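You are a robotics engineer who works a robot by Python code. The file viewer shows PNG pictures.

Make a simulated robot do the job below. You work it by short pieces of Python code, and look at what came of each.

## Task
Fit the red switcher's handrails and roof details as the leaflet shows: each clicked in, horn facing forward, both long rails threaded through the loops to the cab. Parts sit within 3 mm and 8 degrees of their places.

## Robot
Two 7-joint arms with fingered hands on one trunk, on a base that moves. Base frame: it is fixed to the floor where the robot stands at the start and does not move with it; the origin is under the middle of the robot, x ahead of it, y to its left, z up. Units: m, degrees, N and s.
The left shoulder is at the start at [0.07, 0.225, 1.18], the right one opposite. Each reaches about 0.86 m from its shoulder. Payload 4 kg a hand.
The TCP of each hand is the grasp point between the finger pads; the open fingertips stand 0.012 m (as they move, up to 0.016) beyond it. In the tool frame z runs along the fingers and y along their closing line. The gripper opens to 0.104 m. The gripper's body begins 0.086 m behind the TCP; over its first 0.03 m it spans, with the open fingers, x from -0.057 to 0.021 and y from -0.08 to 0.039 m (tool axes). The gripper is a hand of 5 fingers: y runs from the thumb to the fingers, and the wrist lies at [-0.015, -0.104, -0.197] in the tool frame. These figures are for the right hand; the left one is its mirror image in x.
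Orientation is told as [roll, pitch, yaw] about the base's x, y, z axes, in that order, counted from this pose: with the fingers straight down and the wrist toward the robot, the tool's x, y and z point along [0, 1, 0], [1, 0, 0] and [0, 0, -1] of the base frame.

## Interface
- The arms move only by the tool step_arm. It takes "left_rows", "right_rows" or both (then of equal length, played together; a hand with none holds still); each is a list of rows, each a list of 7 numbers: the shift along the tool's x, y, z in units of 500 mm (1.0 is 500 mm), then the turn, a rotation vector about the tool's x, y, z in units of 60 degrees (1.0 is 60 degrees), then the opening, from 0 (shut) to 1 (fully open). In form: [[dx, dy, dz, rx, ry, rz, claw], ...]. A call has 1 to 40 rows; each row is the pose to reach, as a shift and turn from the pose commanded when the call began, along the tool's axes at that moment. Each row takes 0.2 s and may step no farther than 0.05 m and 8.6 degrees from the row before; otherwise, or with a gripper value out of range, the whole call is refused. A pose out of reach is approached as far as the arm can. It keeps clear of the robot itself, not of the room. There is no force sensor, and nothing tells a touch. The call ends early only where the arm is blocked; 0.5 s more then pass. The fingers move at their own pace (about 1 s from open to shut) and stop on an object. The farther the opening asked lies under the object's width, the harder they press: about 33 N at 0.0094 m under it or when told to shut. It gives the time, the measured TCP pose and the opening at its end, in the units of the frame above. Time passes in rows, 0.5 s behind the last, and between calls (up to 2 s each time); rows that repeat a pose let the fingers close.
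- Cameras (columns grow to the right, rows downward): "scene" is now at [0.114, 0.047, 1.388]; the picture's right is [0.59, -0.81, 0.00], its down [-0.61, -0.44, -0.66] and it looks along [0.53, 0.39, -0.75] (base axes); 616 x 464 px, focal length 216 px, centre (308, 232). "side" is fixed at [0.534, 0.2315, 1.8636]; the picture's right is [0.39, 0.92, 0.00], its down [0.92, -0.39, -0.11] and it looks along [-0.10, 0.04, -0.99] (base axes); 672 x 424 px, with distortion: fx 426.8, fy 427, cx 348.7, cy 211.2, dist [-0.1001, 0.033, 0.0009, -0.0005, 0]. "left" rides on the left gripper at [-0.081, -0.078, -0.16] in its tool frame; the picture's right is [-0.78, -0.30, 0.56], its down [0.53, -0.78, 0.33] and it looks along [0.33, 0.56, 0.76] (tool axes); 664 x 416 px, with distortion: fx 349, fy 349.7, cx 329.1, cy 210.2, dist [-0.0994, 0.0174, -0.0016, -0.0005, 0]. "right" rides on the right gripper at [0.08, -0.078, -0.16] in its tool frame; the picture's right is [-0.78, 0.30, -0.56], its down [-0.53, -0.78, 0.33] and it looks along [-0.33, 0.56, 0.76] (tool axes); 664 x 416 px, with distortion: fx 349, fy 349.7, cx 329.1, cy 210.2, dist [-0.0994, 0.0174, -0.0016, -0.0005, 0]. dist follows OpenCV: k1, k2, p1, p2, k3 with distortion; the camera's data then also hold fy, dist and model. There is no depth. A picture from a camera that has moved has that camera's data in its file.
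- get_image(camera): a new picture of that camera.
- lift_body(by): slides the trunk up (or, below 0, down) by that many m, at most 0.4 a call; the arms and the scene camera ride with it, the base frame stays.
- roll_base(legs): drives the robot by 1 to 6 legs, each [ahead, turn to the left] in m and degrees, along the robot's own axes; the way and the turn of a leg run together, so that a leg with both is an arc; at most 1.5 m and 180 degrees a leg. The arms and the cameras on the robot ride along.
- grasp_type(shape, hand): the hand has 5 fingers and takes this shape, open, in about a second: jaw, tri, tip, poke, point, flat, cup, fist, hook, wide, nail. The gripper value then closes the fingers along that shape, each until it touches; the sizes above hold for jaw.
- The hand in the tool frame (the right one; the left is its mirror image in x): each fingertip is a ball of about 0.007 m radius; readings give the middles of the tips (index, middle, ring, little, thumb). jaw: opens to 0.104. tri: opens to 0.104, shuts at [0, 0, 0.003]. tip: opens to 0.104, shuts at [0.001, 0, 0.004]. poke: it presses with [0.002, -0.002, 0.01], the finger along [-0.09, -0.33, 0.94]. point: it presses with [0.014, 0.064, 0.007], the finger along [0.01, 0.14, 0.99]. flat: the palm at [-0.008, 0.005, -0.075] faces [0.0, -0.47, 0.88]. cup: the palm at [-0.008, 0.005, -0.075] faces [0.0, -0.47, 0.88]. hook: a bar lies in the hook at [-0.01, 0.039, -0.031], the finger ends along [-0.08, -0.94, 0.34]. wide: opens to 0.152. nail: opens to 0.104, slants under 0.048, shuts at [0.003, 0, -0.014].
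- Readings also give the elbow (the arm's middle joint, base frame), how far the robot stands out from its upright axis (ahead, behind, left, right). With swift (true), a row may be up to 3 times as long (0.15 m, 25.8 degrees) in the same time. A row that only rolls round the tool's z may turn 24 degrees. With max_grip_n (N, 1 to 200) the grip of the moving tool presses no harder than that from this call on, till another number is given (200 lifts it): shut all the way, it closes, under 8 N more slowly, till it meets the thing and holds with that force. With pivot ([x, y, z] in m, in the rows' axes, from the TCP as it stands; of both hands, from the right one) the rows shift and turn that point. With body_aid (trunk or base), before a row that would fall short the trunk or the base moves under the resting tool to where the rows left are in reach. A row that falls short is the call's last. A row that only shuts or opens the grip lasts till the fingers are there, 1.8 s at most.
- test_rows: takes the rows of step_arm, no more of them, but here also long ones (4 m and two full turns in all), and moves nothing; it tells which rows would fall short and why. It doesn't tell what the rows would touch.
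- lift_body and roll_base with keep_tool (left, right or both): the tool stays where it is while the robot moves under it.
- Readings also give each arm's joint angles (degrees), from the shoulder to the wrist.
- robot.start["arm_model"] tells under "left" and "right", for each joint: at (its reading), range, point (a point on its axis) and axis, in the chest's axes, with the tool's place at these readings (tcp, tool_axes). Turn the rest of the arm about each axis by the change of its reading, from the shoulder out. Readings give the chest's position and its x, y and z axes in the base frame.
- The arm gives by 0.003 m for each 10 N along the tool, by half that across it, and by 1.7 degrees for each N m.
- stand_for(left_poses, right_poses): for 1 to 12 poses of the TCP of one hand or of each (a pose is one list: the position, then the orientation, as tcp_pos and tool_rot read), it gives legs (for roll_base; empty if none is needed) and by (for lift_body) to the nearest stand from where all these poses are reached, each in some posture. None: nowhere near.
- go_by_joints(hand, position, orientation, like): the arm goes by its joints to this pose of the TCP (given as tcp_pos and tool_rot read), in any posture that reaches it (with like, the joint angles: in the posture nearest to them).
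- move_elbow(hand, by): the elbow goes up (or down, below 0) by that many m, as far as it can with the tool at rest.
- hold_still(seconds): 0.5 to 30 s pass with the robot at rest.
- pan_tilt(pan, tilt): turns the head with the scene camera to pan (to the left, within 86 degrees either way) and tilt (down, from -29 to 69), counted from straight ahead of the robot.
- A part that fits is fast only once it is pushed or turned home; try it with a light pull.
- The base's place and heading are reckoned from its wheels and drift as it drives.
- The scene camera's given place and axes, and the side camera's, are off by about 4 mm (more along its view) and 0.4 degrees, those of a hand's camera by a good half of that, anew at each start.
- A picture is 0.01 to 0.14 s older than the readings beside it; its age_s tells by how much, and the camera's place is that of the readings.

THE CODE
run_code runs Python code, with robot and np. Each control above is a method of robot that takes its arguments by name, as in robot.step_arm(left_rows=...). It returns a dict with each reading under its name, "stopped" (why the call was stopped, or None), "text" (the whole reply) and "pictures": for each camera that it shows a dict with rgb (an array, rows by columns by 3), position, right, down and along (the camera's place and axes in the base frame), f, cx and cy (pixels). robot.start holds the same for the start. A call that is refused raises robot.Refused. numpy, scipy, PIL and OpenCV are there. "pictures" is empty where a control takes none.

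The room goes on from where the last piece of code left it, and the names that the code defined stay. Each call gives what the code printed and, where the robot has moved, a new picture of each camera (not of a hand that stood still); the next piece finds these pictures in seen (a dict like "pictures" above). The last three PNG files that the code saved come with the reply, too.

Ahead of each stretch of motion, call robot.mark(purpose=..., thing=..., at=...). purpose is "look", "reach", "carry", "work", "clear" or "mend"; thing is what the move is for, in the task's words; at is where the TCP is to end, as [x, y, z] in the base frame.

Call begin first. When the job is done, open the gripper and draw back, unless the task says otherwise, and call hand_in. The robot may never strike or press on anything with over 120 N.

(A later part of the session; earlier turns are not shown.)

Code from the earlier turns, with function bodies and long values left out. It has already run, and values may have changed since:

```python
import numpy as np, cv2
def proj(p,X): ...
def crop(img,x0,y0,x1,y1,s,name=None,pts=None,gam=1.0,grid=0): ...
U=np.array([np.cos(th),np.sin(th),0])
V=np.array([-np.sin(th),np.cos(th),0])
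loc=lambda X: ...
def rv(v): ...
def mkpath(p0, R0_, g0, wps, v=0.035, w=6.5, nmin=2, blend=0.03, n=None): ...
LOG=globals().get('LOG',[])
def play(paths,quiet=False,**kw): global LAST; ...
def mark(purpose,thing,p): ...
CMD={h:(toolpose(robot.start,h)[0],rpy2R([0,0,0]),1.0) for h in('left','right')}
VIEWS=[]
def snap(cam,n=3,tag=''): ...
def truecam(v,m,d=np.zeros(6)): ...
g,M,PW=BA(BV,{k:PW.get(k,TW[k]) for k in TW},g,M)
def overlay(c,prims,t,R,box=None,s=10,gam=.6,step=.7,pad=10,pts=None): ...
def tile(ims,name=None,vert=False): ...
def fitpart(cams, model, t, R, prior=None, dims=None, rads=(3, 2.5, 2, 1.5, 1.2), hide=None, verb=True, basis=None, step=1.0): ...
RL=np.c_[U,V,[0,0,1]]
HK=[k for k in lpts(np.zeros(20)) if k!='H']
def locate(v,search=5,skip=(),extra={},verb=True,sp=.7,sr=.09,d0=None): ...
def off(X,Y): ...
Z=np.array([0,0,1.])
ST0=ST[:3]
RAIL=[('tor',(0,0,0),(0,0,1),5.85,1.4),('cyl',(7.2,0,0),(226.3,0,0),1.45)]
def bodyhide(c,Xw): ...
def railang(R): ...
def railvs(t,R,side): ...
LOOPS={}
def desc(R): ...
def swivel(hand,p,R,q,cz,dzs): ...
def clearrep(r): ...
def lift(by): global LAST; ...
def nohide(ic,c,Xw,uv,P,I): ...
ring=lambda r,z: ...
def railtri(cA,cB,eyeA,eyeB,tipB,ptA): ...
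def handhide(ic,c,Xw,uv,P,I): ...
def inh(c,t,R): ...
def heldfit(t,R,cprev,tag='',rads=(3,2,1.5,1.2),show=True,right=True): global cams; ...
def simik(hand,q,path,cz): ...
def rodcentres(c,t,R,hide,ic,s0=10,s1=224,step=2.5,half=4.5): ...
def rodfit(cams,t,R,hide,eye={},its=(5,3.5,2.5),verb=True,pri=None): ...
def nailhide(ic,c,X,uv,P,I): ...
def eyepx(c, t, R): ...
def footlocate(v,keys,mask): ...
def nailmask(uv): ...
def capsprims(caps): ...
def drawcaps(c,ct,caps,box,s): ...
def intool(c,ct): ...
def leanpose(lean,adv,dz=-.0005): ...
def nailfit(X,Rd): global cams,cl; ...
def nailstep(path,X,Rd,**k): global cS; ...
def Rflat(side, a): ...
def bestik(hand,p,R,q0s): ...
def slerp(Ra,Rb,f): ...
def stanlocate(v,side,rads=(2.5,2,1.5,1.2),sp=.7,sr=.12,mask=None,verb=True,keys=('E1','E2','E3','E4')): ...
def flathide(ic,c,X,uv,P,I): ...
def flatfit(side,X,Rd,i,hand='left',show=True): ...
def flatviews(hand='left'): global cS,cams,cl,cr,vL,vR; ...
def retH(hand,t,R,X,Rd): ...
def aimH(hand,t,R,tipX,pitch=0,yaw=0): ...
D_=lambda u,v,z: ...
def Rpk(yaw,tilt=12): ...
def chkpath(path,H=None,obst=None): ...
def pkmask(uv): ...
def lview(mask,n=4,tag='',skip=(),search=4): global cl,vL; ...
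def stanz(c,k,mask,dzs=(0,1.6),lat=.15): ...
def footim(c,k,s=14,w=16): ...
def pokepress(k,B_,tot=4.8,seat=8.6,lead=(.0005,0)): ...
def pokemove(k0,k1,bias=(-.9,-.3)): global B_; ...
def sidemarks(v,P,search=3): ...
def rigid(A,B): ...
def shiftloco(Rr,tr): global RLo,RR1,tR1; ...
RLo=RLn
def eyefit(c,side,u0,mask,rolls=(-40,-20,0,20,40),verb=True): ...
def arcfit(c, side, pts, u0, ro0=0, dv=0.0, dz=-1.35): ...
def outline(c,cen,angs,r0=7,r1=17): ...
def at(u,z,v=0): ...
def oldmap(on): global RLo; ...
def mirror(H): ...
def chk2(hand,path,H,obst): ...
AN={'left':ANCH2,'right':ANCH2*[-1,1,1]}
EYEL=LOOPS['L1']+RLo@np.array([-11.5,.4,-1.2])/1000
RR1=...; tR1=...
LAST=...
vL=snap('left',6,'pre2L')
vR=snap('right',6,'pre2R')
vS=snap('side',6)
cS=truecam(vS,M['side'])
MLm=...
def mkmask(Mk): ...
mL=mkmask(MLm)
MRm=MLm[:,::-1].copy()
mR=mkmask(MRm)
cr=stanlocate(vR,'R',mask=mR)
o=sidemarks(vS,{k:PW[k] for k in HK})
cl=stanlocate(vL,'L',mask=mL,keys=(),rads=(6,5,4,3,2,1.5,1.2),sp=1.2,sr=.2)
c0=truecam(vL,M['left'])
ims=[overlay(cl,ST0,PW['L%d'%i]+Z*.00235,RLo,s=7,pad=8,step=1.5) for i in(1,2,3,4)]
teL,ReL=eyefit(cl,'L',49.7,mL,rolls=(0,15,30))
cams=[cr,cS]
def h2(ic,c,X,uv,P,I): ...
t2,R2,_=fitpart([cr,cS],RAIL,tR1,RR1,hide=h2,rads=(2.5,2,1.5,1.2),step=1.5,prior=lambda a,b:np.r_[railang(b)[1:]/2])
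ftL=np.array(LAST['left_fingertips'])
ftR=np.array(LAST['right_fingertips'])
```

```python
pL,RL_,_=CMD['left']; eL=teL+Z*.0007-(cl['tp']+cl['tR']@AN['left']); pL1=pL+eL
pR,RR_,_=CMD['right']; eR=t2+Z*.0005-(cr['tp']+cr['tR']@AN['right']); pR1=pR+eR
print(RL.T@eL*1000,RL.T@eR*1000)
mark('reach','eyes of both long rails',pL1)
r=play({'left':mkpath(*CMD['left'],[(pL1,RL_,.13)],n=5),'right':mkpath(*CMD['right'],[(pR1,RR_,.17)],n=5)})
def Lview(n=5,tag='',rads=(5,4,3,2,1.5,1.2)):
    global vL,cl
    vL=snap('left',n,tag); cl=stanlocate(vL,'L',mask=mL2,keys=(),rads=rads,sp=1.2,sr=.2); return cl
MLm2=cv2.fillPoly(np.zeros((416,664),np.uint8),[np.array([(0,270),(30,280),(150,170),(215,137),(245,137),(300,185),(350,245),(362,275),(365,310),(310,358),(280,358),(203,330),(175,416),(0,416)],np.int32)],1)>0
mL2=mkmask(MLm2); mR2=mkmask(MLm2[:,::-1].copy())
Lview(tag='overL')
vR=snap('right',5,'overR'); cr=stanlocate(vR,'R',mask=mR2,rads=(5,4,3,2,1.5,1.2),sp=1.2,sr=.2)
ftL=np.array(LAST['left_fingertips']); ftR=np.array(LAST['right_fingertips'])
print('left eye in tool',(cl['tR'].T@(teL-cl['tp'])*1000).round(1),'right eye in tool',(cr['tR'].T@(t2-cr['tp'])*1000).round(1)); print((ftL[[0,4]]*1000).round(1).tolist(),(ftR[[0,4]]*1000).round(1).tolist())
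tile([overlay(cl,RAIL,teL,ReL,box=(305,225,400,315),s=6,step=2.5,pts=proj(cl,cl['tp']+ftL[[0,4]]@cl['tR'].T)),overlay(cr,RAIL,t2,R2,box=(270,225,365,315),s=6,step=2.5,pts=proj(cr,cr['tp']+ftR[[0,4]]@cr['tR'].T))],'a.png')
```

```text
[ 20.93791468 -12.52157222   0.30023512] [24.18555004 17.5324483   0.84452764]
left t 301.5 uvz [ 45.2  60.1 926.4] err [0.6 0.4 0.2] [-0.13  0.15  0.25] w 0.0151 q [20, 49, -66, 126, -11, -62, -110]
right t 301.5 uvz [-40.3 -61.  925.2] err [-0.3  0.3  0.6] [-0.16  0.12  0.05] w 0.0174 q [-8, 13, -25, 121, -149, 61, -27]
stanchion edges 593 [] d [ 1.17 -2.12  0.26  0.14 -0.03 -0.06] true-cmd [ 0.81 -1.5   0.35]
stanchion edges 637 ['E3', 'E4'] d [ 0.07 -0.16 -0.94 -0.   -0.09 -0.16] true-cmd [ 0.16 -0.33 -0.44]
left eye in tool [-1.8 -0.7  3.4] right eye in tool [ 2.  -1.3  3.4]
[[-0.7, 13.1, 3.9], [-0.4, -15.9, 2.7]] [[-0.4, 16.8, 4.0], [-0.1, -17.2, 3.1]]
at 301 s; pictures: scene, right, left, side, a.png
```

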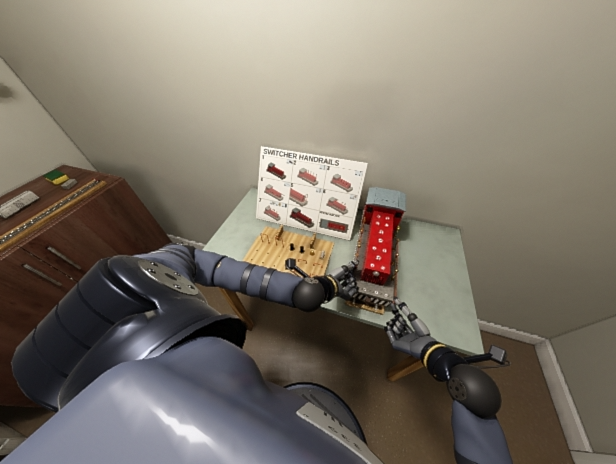

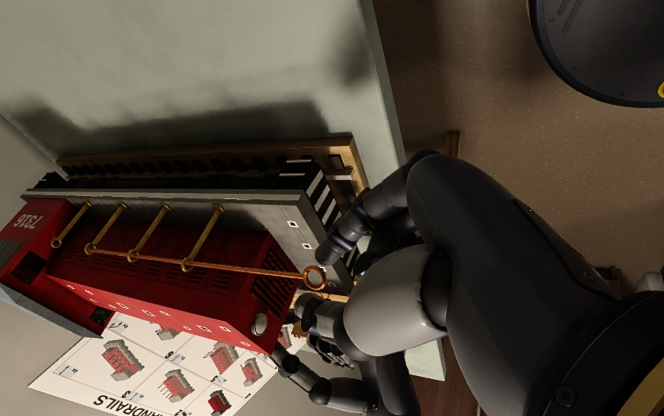

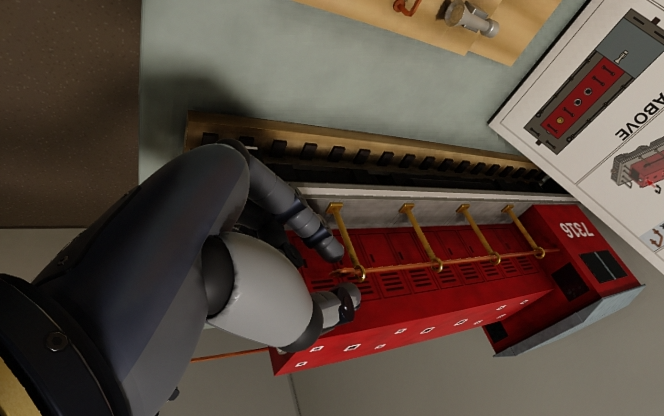

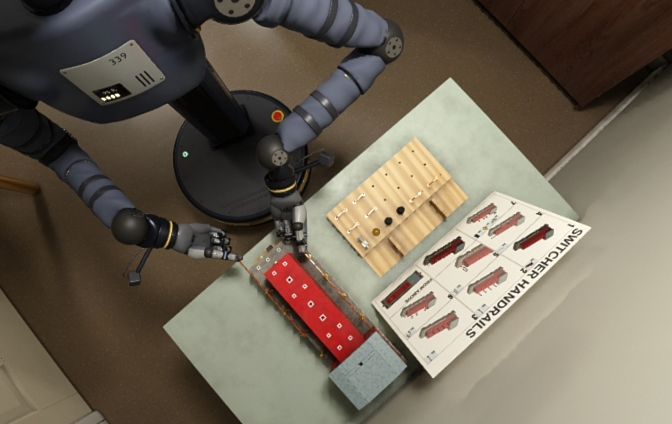

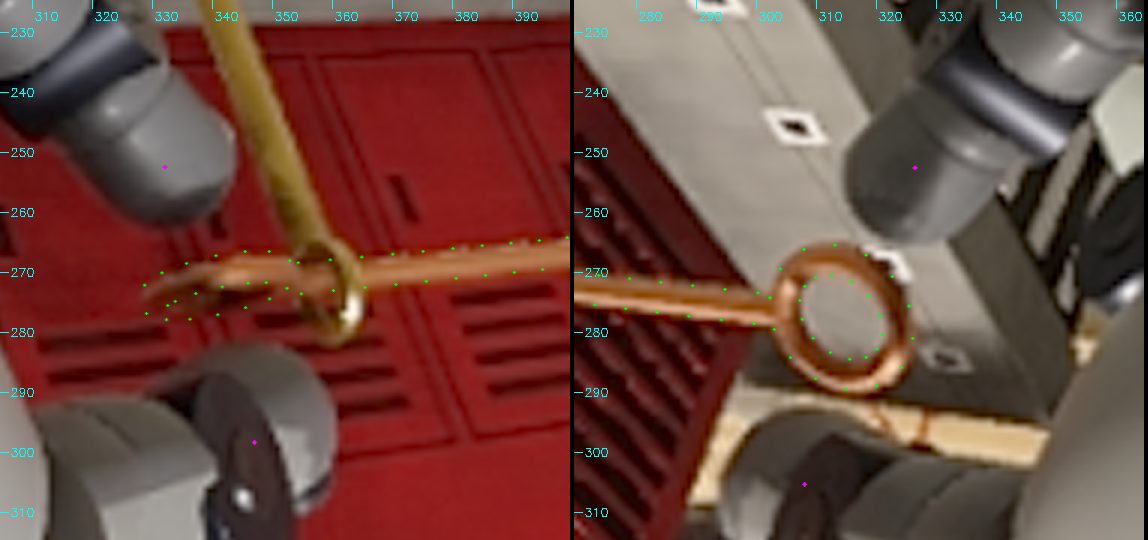

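```python
p,R,_=CMD['left']; mark('work','left long rail: pinch the eye and press it home at the cab',p+U*.004)
r=play({'left':[(p,R,0.),(p,R,0.)]},max_grip_n=6)
def Lrail(tag='',show=True,X=None,Rd=None):
    global cams
    Lview(tag=tag); c=cl; ft=np.array(LAST['left_fingertips']); print('tips',(ft[[0,4]]*1000).round(1).tolist(),'apart %.1f'%(np.linalg.norm(ft[0]-ft[4])*1000))
    print('pinch - loop1',(RLo.T@(c['tp']+c['tR']@((ft[0]+ft[4])/2)-LOOPS['L1'])*1000).round(2))
    rodoffs(c,'L',mL2)
    if show: tile([crop(c['f32'],310,235,570,305,5,gam=.7,pts=proj(c,[LOOPS['L1']+RLo[:,0]*s/1000 for s in range(-15,220,10)]))],'a.png')
def rodoffs(c,side,mask):
    # offset of the rod's picture from the loops' line, as height in mm
    t=LOOPS[side+'1']-RLo[:,0]*.011
    def hd(ic,c,X,uv,P,I):
        m=mask(uv)|bodyhide(c,X)
        for k in LOOPS: m|=np.linalg.norm(X-LOOPS[k],axis=1)<.009
        return m
    dat=rodcentres(c,t,RLo,hd,0,half=5); o=[]
    for s,q,nr,w in dat:
        X=t+RLo[:,0]*s; a=proj(c,X)[0]; b=proj(c,X+Z*.001)[0]; o.append((s*1000,((q-a)@nr)/((b-a)@nr)))
    o=np.array(o)
    print('rod height over the loops\' line:',[(a,round(float(np.median(o[(o[:,0]>a-30)&(o[:,0]<a+30),1])),2),int(((o[:,0]>a-30)&(o[:,0]<a+30)).sum())) for a in(41,101,161,221) if ((o[:,0]>a-30)&(o[:,0]<a+30)).any()])
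    return o
rodoffs(cl,'L',mL2)
Lrail('pinchL2')
```

```text
left t 303.0 uvz [ 45.1  59.9 926.4] err [0.5 0.2 0.2] [-0.12  0.16  0.05] w 0.0015 q [20, 49, -66, 126, -11, -62, -110]
rod height over the loops' line: [(41, -1.01, 9), (101, -1.0, 16), (161, -0.65, 16), (221, -0.51, 8)]
stanchion edges 587 [] d [ 1.29 -2.    0.16  0.11 -0.05  0.01] true-cmd [ 0.69 -1.69  0.28]
tips [[-1.9, 3.4, 3.0], [-0.2, -6.9, 2.3]] apart 10.5
pinch - loop1 [-12.91  -0.39  -0.38]
rod height over the loops' line: [(41, -0.7, 14), (101, 0.15, 13), (161, 0.84, 15), (221, 1.7, 8)]
at 303 s; pictures: scene, left, side, a.png
```

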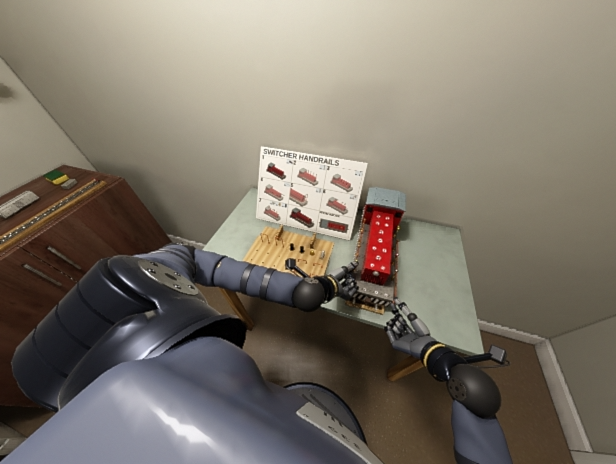

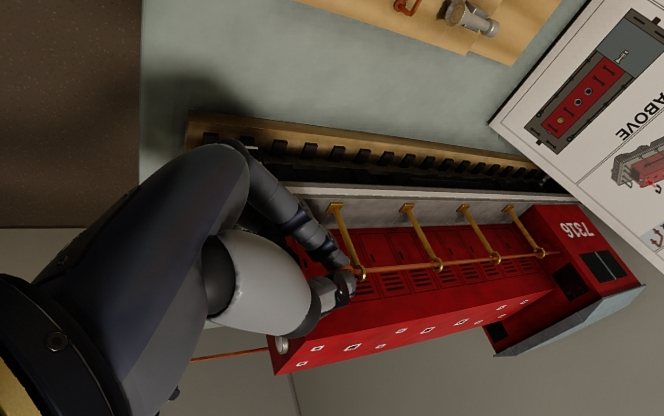

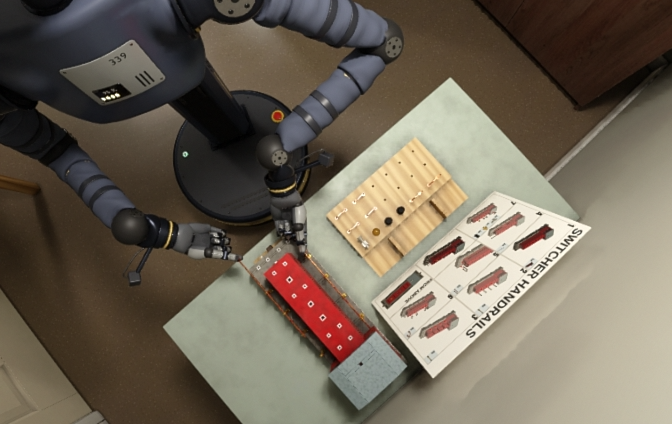

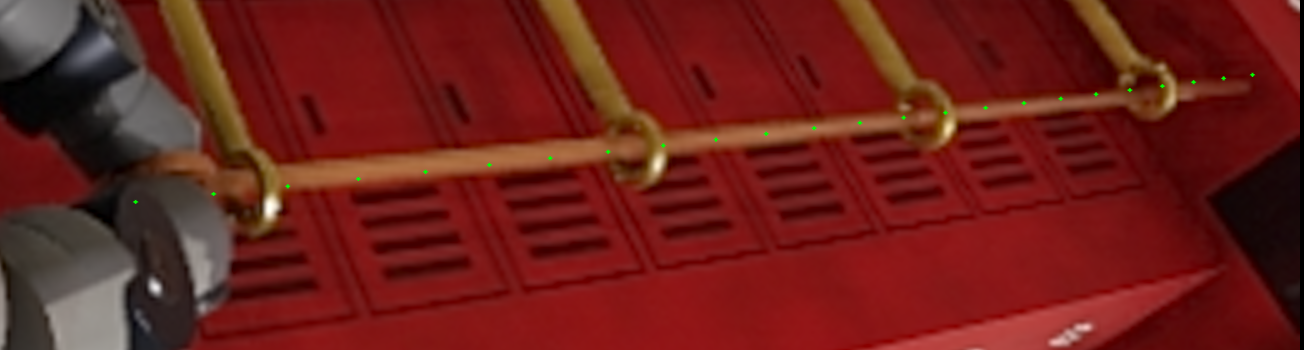

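```python
p0,R0c,_=CMD['left']; A=p0+R0c@AN['left']; Rl=rv(1.0*V)@R0c; UL=RLo[:,0]
def Lp(du,dz=.5,R=Rl): return (A+UL*du/1000+Z*dz/1000-R@AN['left'],R,0.)
r=play({'left':[Lp(1.,.3,rv(.5*V)@R0c),Lp(2.2),Lp(3.2),Lp(4.)]},max_grip_n=7)
Lrail('pressL2')
```

```text
left t 304.3 uvz [ 48.3  60.  925.1] err [-0.2  0.2 -1.7] [ 0.19 -0.12  0.05] w 0.0 q [21, 49, -66, 126, -9, -62, -111]
stanchion edges 543 [] d [ 0.44 -2.61  1.27  0.07 -0.03 -0.04] true-cmd [-1.11 -1.77 -0.18]
tips [[-1.6, 3.9, 4.4], [0.2, -8.0, 2.9]] apart 12.1
pinch - loop1 [-10.05  -1.29  -0.02]
rod height over the loops' line: [(41, -0.67, 13), (101, 0.3, 16), (161, 0.97, 13), (221, 1.76, 9)]
at 304 s; pictures: scene, right, left, side, a.png
```

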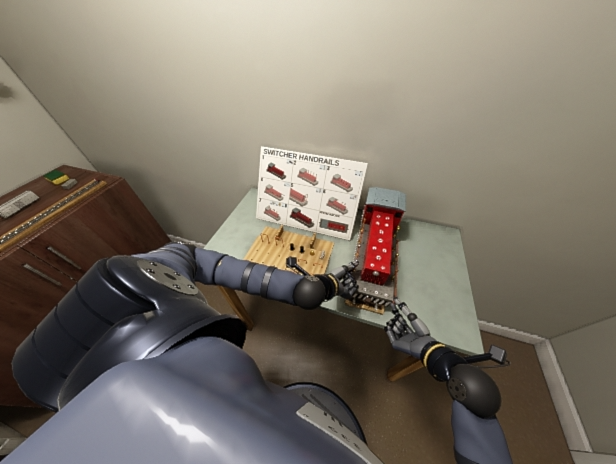

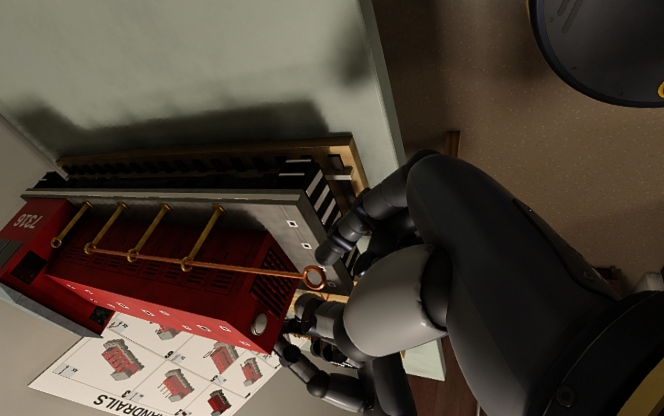

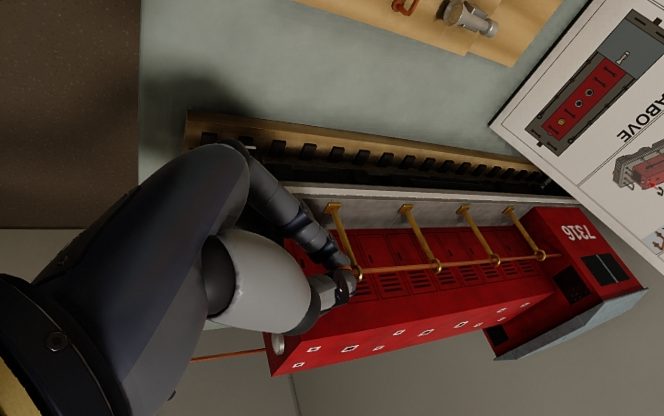

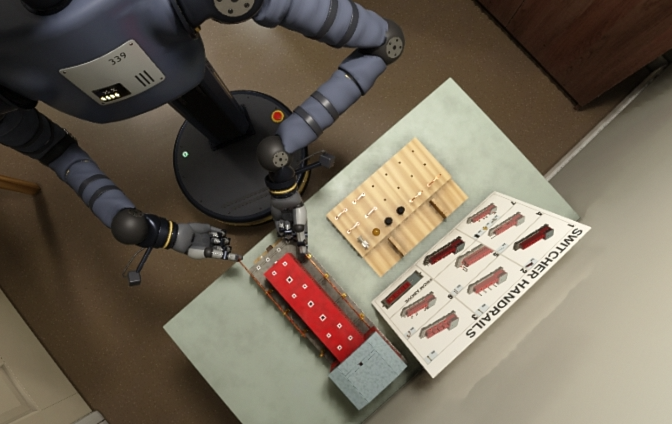

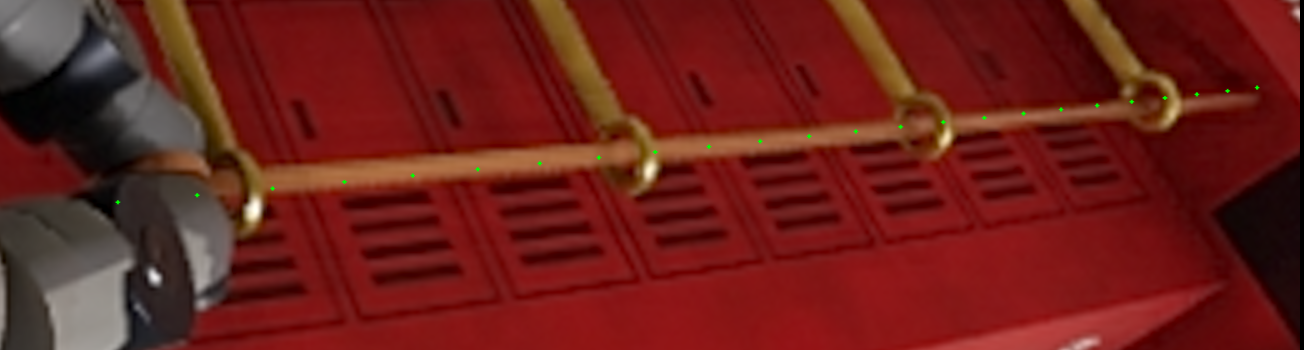

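```python
for cm,r_ in LOG[-60:]:
    if 'left_fingertips' not in r_: continue
    p,R,g_=cm['left']
    if abs((RL.T@R[:,1])[2]+1)<.05:
        ft=np.array(r_['left_fingertips'])*1000
        print(r_['time_s'],'cmd anchor',(loc(p+R@AN['left'])*1000).round(1),'z axis',(RL.T@R[:,2]).round(3),'g',round(g_,2),'tips',ft[0].round(1),ft[4].round(1),'apart %.1f'%np.linalg.norm(ft[0]-ft[4]))
print([(i,v['tag'],v['read']['time_s']) for i,v in enumerate(VIEWS) if v['cam']=='left' and v['read']['time_s']>235][:60])
```

```text
241.1 cmd anchor [-103.5   79.5  921.7] z axis [ 0.707 -0.707 -0.   ] g 0.12 tips [ -4.1  14.1 -13.1] [ -3.2 -14.  -15.2] apart 28.2
243.7 cmd anchor [-83.5  60.8 922.9] z axis [ 0.707 -0.707 -0.   ] g 0.2 tips [-0.7 14.3  3.9] [  0.5 -18.3   3. ] apart 32.6
245.2 cmd anchor [-83.5  60.8 922.9] z axis [ 0.707 -0.707 -0.   ] g 0.0 tips [-2.7  0.7  4. ] [-1.  -9.8  2.6] apart 10.7
246.9 cmd anchor [-51.1  61.4 926.6] z axis [ 0.705 -0.709 -0.015] g 0.0 tips [-2.   3.8  3.1] [ 0.4 -7.   2.7] apart 11.1
247.6 cmd anchor [-50.3  61.7 930.7] z axis [ 0.707 -0.707 -0.034] g 0.0 tips [-2.   3.8  3.1] [ 0.4 -7.   2.7] apart 11.1
249.9 cmd anchor [ 10.2  61.  930.2] z axis [ 0.712 -0.701 -0.034] g 0.0 tips [-2.   3.8  3.1] [ 0.4 -7.   2.7] apart 11.1
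252.2 cmd anchor [ 44.2  60.4 930.2] z axis [ 0.727 -0.686 -0.034] g 0.0 tips [-2.   3.8  3.1] [-0.9 -5.7  3.2] apart 9.6
253.8 cmd anchor [ 54.   60.4 929.7] z axis [ 0.727 -0.686 -0.034] g 0.0 tips [-2.   3.8  3.1] [-0.1 -5.8  1.7] apart 9.9
254.6 cmd anchor [ 47.5  60.4 929.7] z axis [ 0.727 -0.686 -0.034] g 0.0 tips [-2.   3.8  3.1] [-1.9 -5.6  2.1] apart 9.5
256.4 cmd anchor [ 57.   60.2 928.8] z axis [ 0.727 -0.686 -0.034] g 0.0 tips [-4.5 -6.6 -0.1] [ 6.4  2.1 -1.3] apart 14.0
257.9 cmd anchor [ 48.2  60.2 928.8] z axis [ 0.727 -0.686 -0.034] g 0.0 tips [-3.4 -5.6  1.4] [ 6.4  2.1 -1.3] apart 12.8
260.4 cmd anchor [ 38.2  86.2 916.8] z axis [ 0.727 -0.686 -0.034] g 0.22 tips [-0.1 17.8  4. ] [ -0.5 -19.1   2.6] apart 36.9
300.1 cmd anchor [ 27.3  71.9 927.4] z axis [ 0.852 -0.524 -0.   ] g 0.2 tips [ 0.2 17.7  3.8] [  0.2 -18.    2.7] apart 35.7
301.5 cmd anchor [ 48.3  59.4 927.7] z axis [ 0.852 -0.524 -0.   ] g 0.13 tips [-0.7 13.1  3.9] [ -0.4 -15.9   2.7] apart 29.0
303.0 cmd anchor [ 48.3  59.4 927.7] z axis [ 0.852 -0.524 -0.   ] g 0.0 tips [-1.9  3.4  3. ] [-0.2 -6.9  2.3] apart 10.5
304.3 cmd anchor [ 52.3  59.4 928.2] z axis [ 0.852 -0.524 -0.015] g 0.0 tips [-1.6  3.9  4.4] [ 0.2 -8.   2.9] apart 12.1
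[(163, '', 242.0), (165, '', 243.7), (167, '', 245.2), (169, '', 246.9), (172, '', 247.6), (175, '', 249.9), (178, '', 252.2), (181, 'Lpress', 253.8), (182, 'Lpull', 254.6), (184, 'Lpress2', 256.4), (185, 'Lpull2', 257.9), (189, 'Lfree', 260.4), (191, 'pk1', 267.8), (192, 'pk1p', 269.3), (193, 'pk1p2', 270.1), (194, 'pk2', 272.3), (195, 'pkL2', 274.0), (196, 'pkL3', 276.1), (199, 'pkL3', 277.9), (200, 'pkL3b', 279.4), (201, 'pkL3', 280.8), (202, 'pkeye', 283.2), (203, 'pkeye2', 285.9), (205, 'pkeye3', 288.4), (208, 'pkeye4', 290.1), (209, 'pkeye5', 292.0), (211, 'pre2L', 300.1), (214, 'overL', 301.5), (216, 'pinchL2', 303.0), (217, 'pressL2', 304.3)]
at 304 s; pictures: none, as the robot has not moved
```

```python
tile([crop(VIEWS[i]['f32'],315,240,385,310,7.5,gam=.6) for i in(216,217,181)],'a.png')
tile([crop(VIEWS[i]['f32'],510,235,580,275,7.5,gam=.6) for i in(214,216,217)],'b.png')
c=VIEWS[181]['c']; rodoffs(c,'L',mL2); 
q=proj(c,LOOPS['L4'])[0]; tile([crop(VIEWS[i]['f32'],q[0]-30,q[1]-20,q[0]+40,q[1]+20,7.5,gam=.6) for i in(178,181,182)],'c.png')
```

```text
rod height over the loops' line: [(41, -0.37, 10), (101, -0.13, 11), (161, -0.17, 9), (221, 0.42, 9)]
at 304 s; pictures: a.png, b.png, c.png
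```

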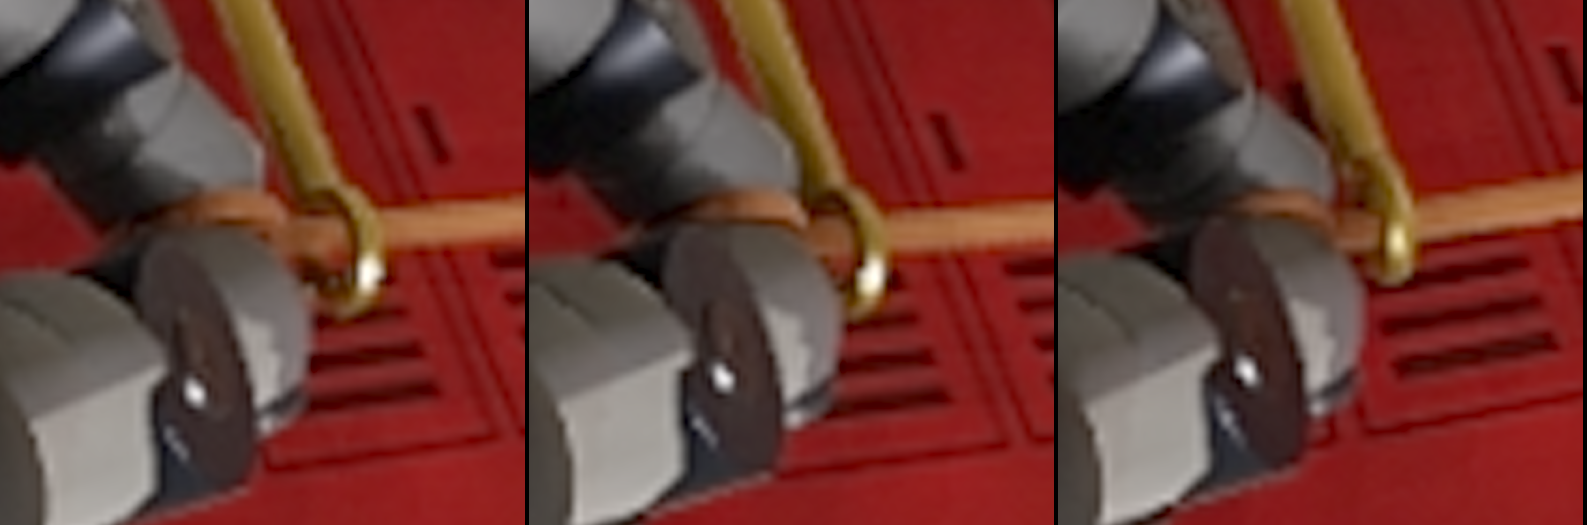

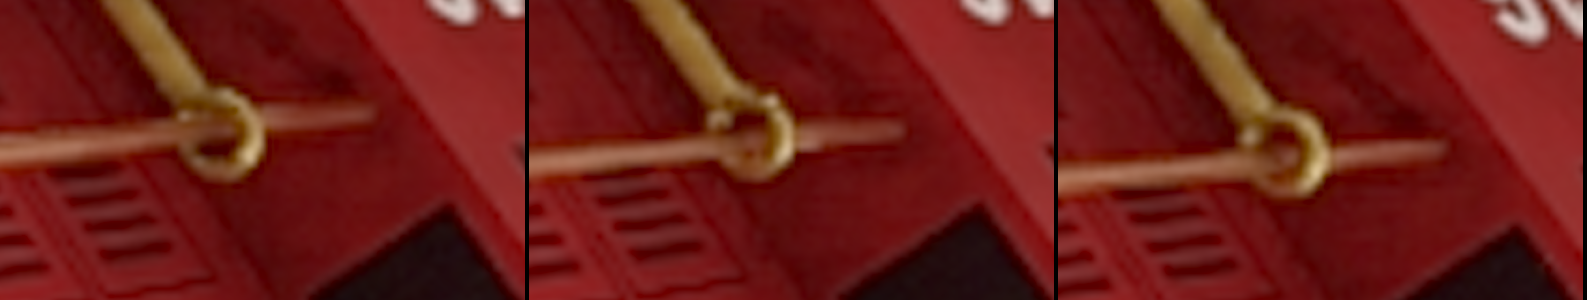

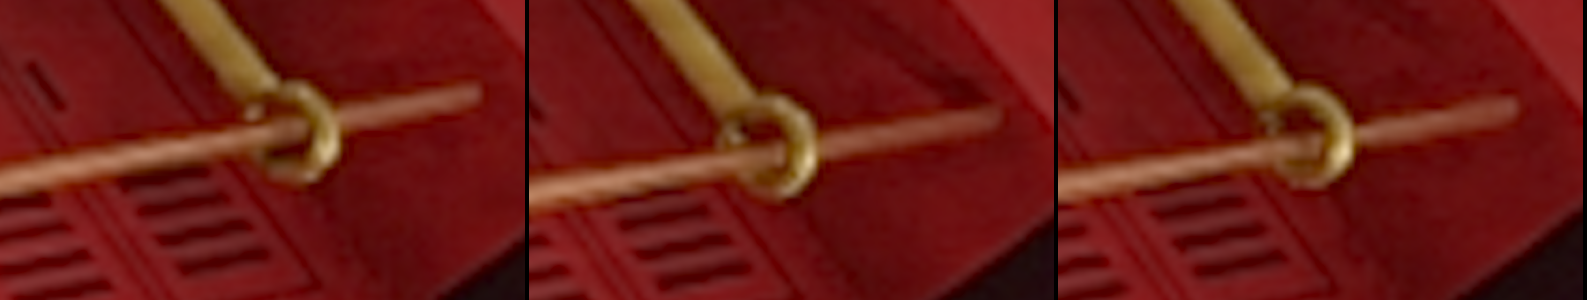

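```python
for i in(178,181,182,216,217):
    v=dict(VIEWS[i]); c=stanlocate(v,'L',mask=mL2,keys=(),rads=(6,5,4,3,2,1.5,1.2),sp=2.5,sr=.4,verb=False)
    print(i,v['tag'],'anchor - loop1',(RLo.T@(c['tp']+c['tR']@AN['left']-LOOPS['L1'])*1000).round(2),'true-cmd',off(c['tp'],v['cmd']['left'][0]))
    # the rod's end in the picture
    X=np.array([LOOPS['L1']+RLo[:,0]*s/1000 for s in(200,205,210,215,220)])
    VIEWS[i]['c2']=c
ims=[]
for i in(214,181,217):
    c=VIEWS[i].get('c2',VIEWS[i]['c']); X=np.array([LOOPS['L1']+RLo[:,0]*s/1000+Z*.004 for s in(200,205,210,215,220)]); q=proj(c,X[3])[0]
    ims.append(crop(c['f32'],q[0]-25,q[1]-18,q[0]+15,q[1]+12,13,gam=.6,pts=proj(c,X)))
tile(ims,'a.png')
```

```text
178  anchor - loop1 [-16.77  -1.8    1.32] true-cmd [ 0.   -4.35 -0.27]
181 Lpress anchor - loop1 [-10.39  -0.6    1.26] true-cmd [-3.43 -3.12  0.16]
182 Lpull anchor - loop1 [-13.41  -0.52   1.92] true-cmd [ 0.05 -3.06  0.81]
216 pinchL2 anchor - loop1 [-11.81  -0.53  -0.85] true-cmd [ 0.9  -2.05  0.05]
217 pressL2 anchor - loop1 [-9.68 -0.52 -0.73] true-cmd [-0.96 -2.03 -0.35]
at 304 s; pictures: a.png
```

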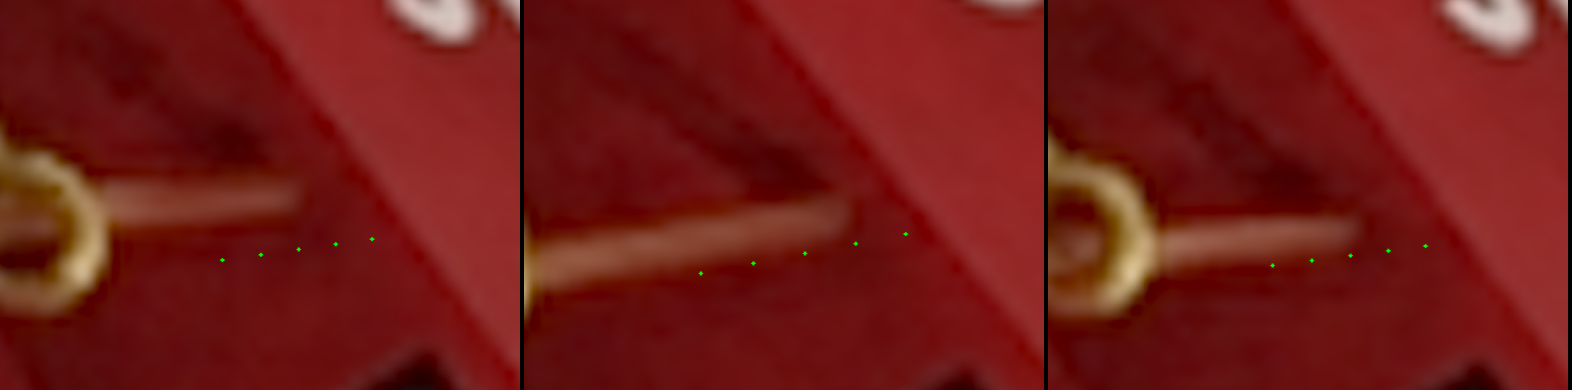

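```python
r=play({'left':[Lp(4.4,1.3),Lp(5.2,1.6),Lp(5.8,1.6)]})
Lrail('pressL3'); c=cl; print('anchor - loop1',(RLo.T@(c['tp']+c['tR']@AN['left']-LOOPS['L1'])*1000).round(2))
tile([crop(VIEWS[i]['f32'],315,240,385,310,7.5,gam=.6) for i in(217,-1)],'b.png')
```

```text
left t 305.1 uvz [ 47.7  59.3 926.9] err [-2.6 -0.4 -1. ] [ 0.18 -0.02 -0.05] w 0.0 q [22, 49, -66, 126, -9, -62, -111]
stanchion edges 567 [] d [ 1.53 -1.44  0.51  0.02 -0.14  0.06] true-cmd [-2.24 -2.26 -0.27]
tips [[-2.2, 3.6, 4.6], [-1.4, -6.3, 1.9]] apart 10.3
pinch - loop1 [-9.15 -0.62  0.29]
rod height over the loops' line: [(41, 0.54, 17), (101, 0.83, 14), (161, 1.16, 13), (221, 1.7, 7)]
anchor - loop1 [-9.16 -0.73  0.44]
at 305 s; pictures: scene, right, side, a.png, b.png
```

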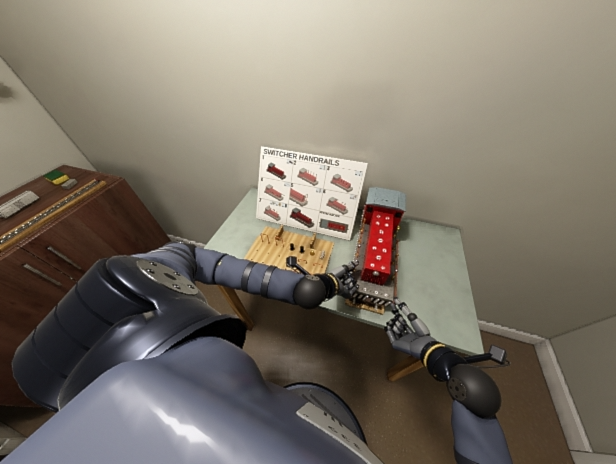

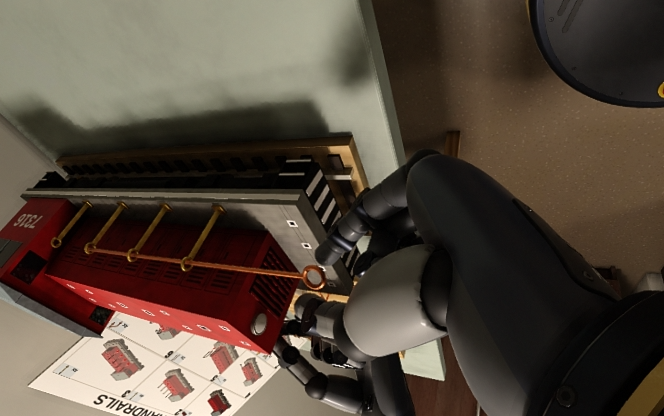

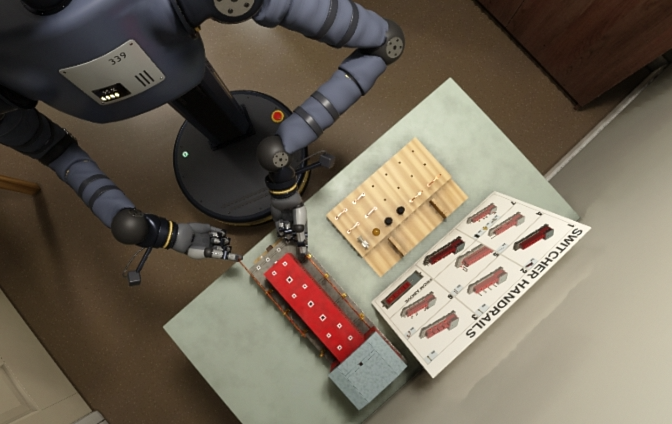

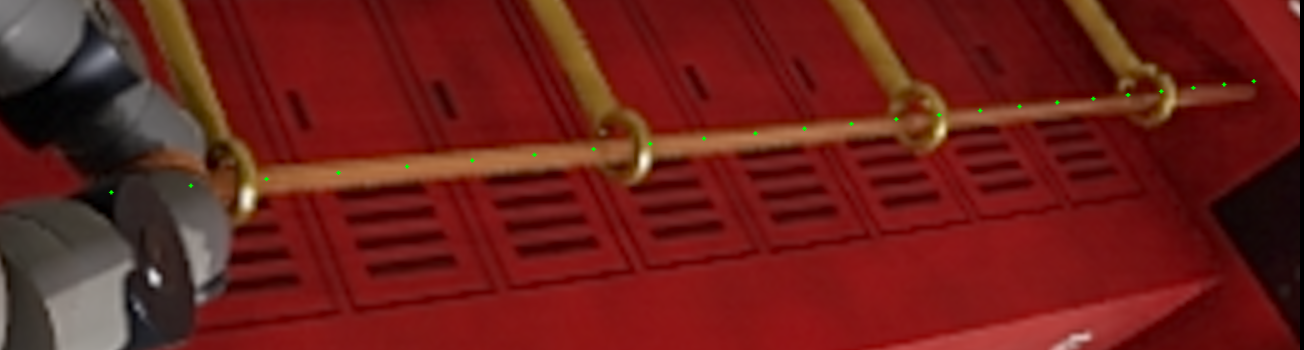

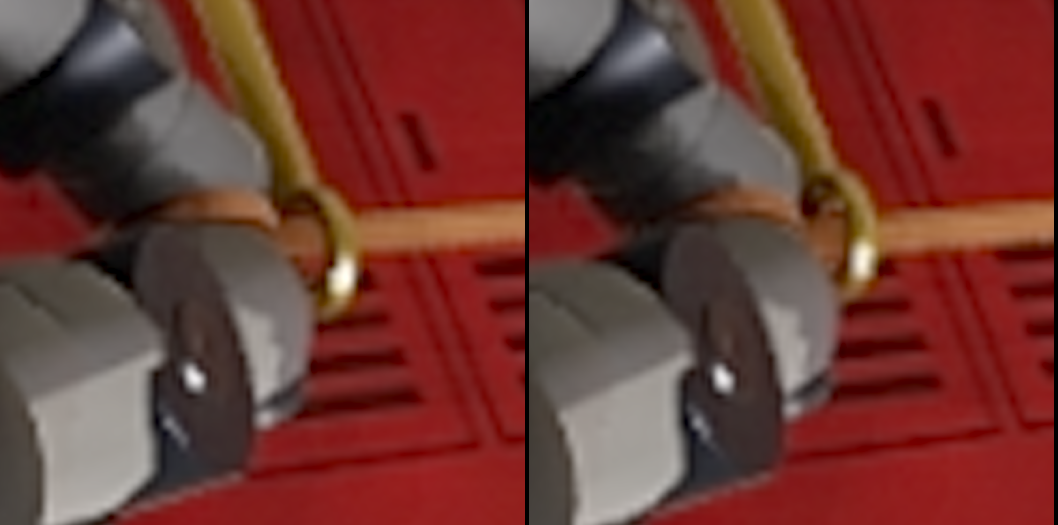

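```python
vS=snap('side',8); cS=truecam(vS,M['side'])
def sideoffs(c,side):
    t=LOOPS[side+'1']-RLo[:,0]*.011
    def hd(ic,c,X,uv,P,I):
        m=bodyhide(c,X)
        for k in LOOPS: m|=np.linalg.norm(X-LOOPS[k],axis=1)<.011
        return m
    dat=rodcentres(c,t,RLo,hd,0,s0=22,half=2.5); o=[]
    for s,q,nr,w in dat:
        X=t+RLo[:,0]*s; a=proj(c,X)[0]; b=proj(c,X+V*.001)[0]; o.append((s*1000,((q-a)@nr)/((b-a)@nr)))
    o=np.array(o); zc=((proj(c,t+Z*.001)-proj(c,t))[0]@nr)/((b-a)@nr)
    print('rod v from the line (z couples %.2f):'%zc,[(a,round(float(np.median(o[(o[:,0]>a-30)&(o[:,0]<a+30),1])),2),int(((o[:,0]>a-30)&(o[:,0]<a+30)).sum())) for a in(41,101,161,221) if ((o[:,0]>a-30)&(o[:,0]<a+30)).any()])
sideoffs(cS,'L')
for i in(178,181,182): print(i); rodoffs(VIEWS[i]['c2'],'L',mL2)
for i,v in enumerate(VIEWS):
    if v['cam']=='side' and 252<v['read']['time_s']<301: 
        print(i,v['read']['time_s'],end=' '); 
        try: sideoffs(truecam(v,M['side']),'L')
        except Exception as e: print(e)
c=cl; zz=(proj(c,LOOPS['L4']+Z*.001)-proj(c,LOOPS['L4']))[0]; vv=(proj(c,LOOPS['L4']+V*.001)-proj(c,LOOPS['L4']))[0]; print(zz,vv)
q=proj(cS,LOOPS['L2'])[0]
tile([crop(cS['f32'],q[0]-35,q[1]-35,q[0]+55,q[1]+65,9,gam=.7,pts=proj(cS,[LOOPS['L1']+RLo[:,0]*s/1000 for s in range(0,220,30)]))],'a.png')
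```

```text
rod v from the line (z couples -0.07): [(41, 0.49, 6), (161, -0.63, 1)]
178
rod height over the loops' line: [(41, 1.14, 17), (101, 0.64, 16), (161, 0.13, 5), (221, -0.12, 6)]
181
rod height over the loops' line: [(41, 0.98, 17), (101, 1.11, 15), (161, 1.18, 6), (221, 1.78, 8)]
182
rod height over the loops' line: [(41, 1.15, 17), (101, 1.24, 12), (161, 1.26, 5), (221, 1.7, 8)]
180 252.2 rod v from the line (z couples -0.07): [(161, 1.54, 3)]
187 257.9 rod v from the line (z couples -0.07): [(101, -1.78, 1), (161, 0.02, 6)]
190 260.4 rod v from the line (z couples -0.07): [(41, 1.75, 3)]
198 276.1 rod v from the line (z couples -0.07): [(41, 0.4, 13), (101, -0.23, 1)]
204 285.9 cannot access local variable 'nr' where it is not associated with a value
206 288.4 rod v from the line (z couples -0.07): [(41, 0.58, 6), (101, 0.55, 2)]
213 300.1 rod v from the line (z couples -0.07): [(41, 0.74, 14), (101, 0.61, 2)]
[0.69759933 1.00729247] [ 0.90448111 -0.67003109]
at 305 s; pictures: a.png
```

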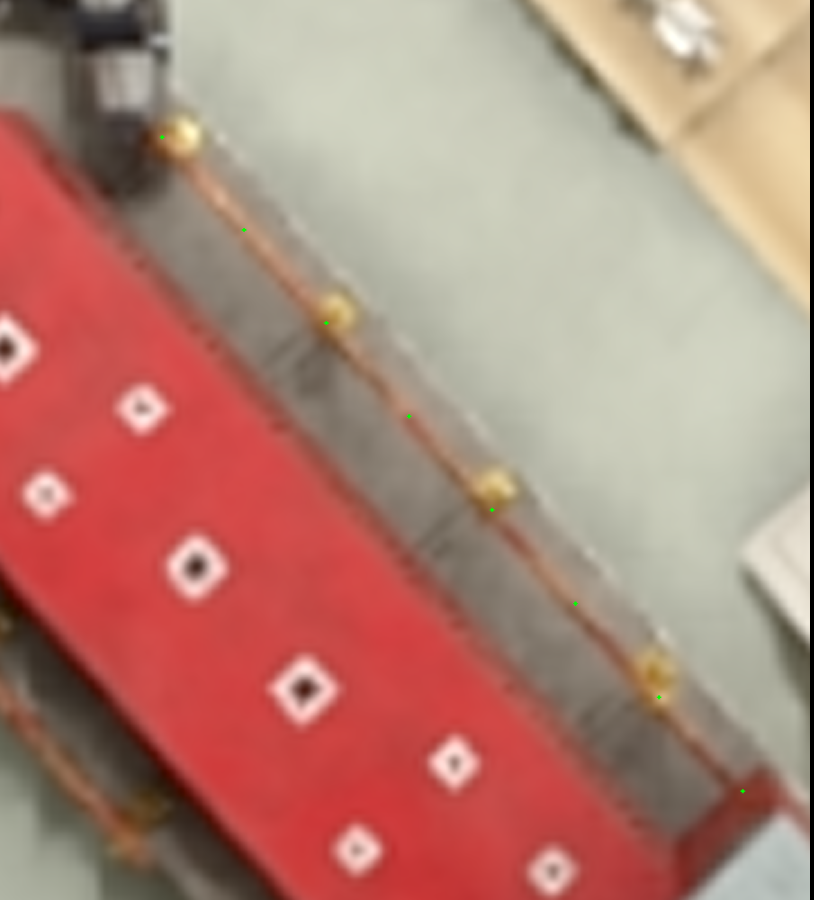

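```python
a=Lp(2.0,1.6); mark('clear','left long rail',a[0])
r=play({'left':[Lp(3.6,1.6),a,(a[0],a[1],.1),(a[0],a[1],.1)]})
Lrail('relL3'); c=cl; print('anchor - loop1',(RLo.T@(c['tp']+c['tR']@AN['left']-LOOPS['L1'])*1000).round(2))
teL,ReL=eyefit(cl,'L',50.5,lambda uv:uv[:,0]<322,rolls=(-10,0,15))
tile([crop(VIEWS[i]['f32'],315,240,385,310,7.5,gam=.6) for i in(214,-1)]+[overlay(cl,RAIL,teL,ReL,box=(315,240,385,310),s=7.5,step=1.5)],'b.png')
```

```text
left t 307.0 uvz [ 46.8  60.3 927.9] err [0.2 0.6 0. ] [ 0.2  -0.23 -0.15] w 0.0113 q [21, 49, -66, 126, -9, -62, -111]
stanchion edges 560 [] d [ 1.87 -1.35  0.09  0.14 -0.08  0.06] true-cmd [ 0.77 -1.28 -0.08]
tips [[-0.9, 12.1, 3.8], [0.1, -13.0, 2.6]] apart 25.1
pinch - loop1 [-10.73  -0.82  -0.4 ]
rod height over the loops' line: [(41, -1.01, 9), (101, -0.77, 12), (161, -0.6, 15), (221, -0.24, 8)]
anchor - loop1 [-9.95  0.23  0.64]
eye - loop1 [-11.3   0.1  -1.2] roll 1.8 q 79
at 307 s; pictures: scene, right, left, side, a.png, b.png
```

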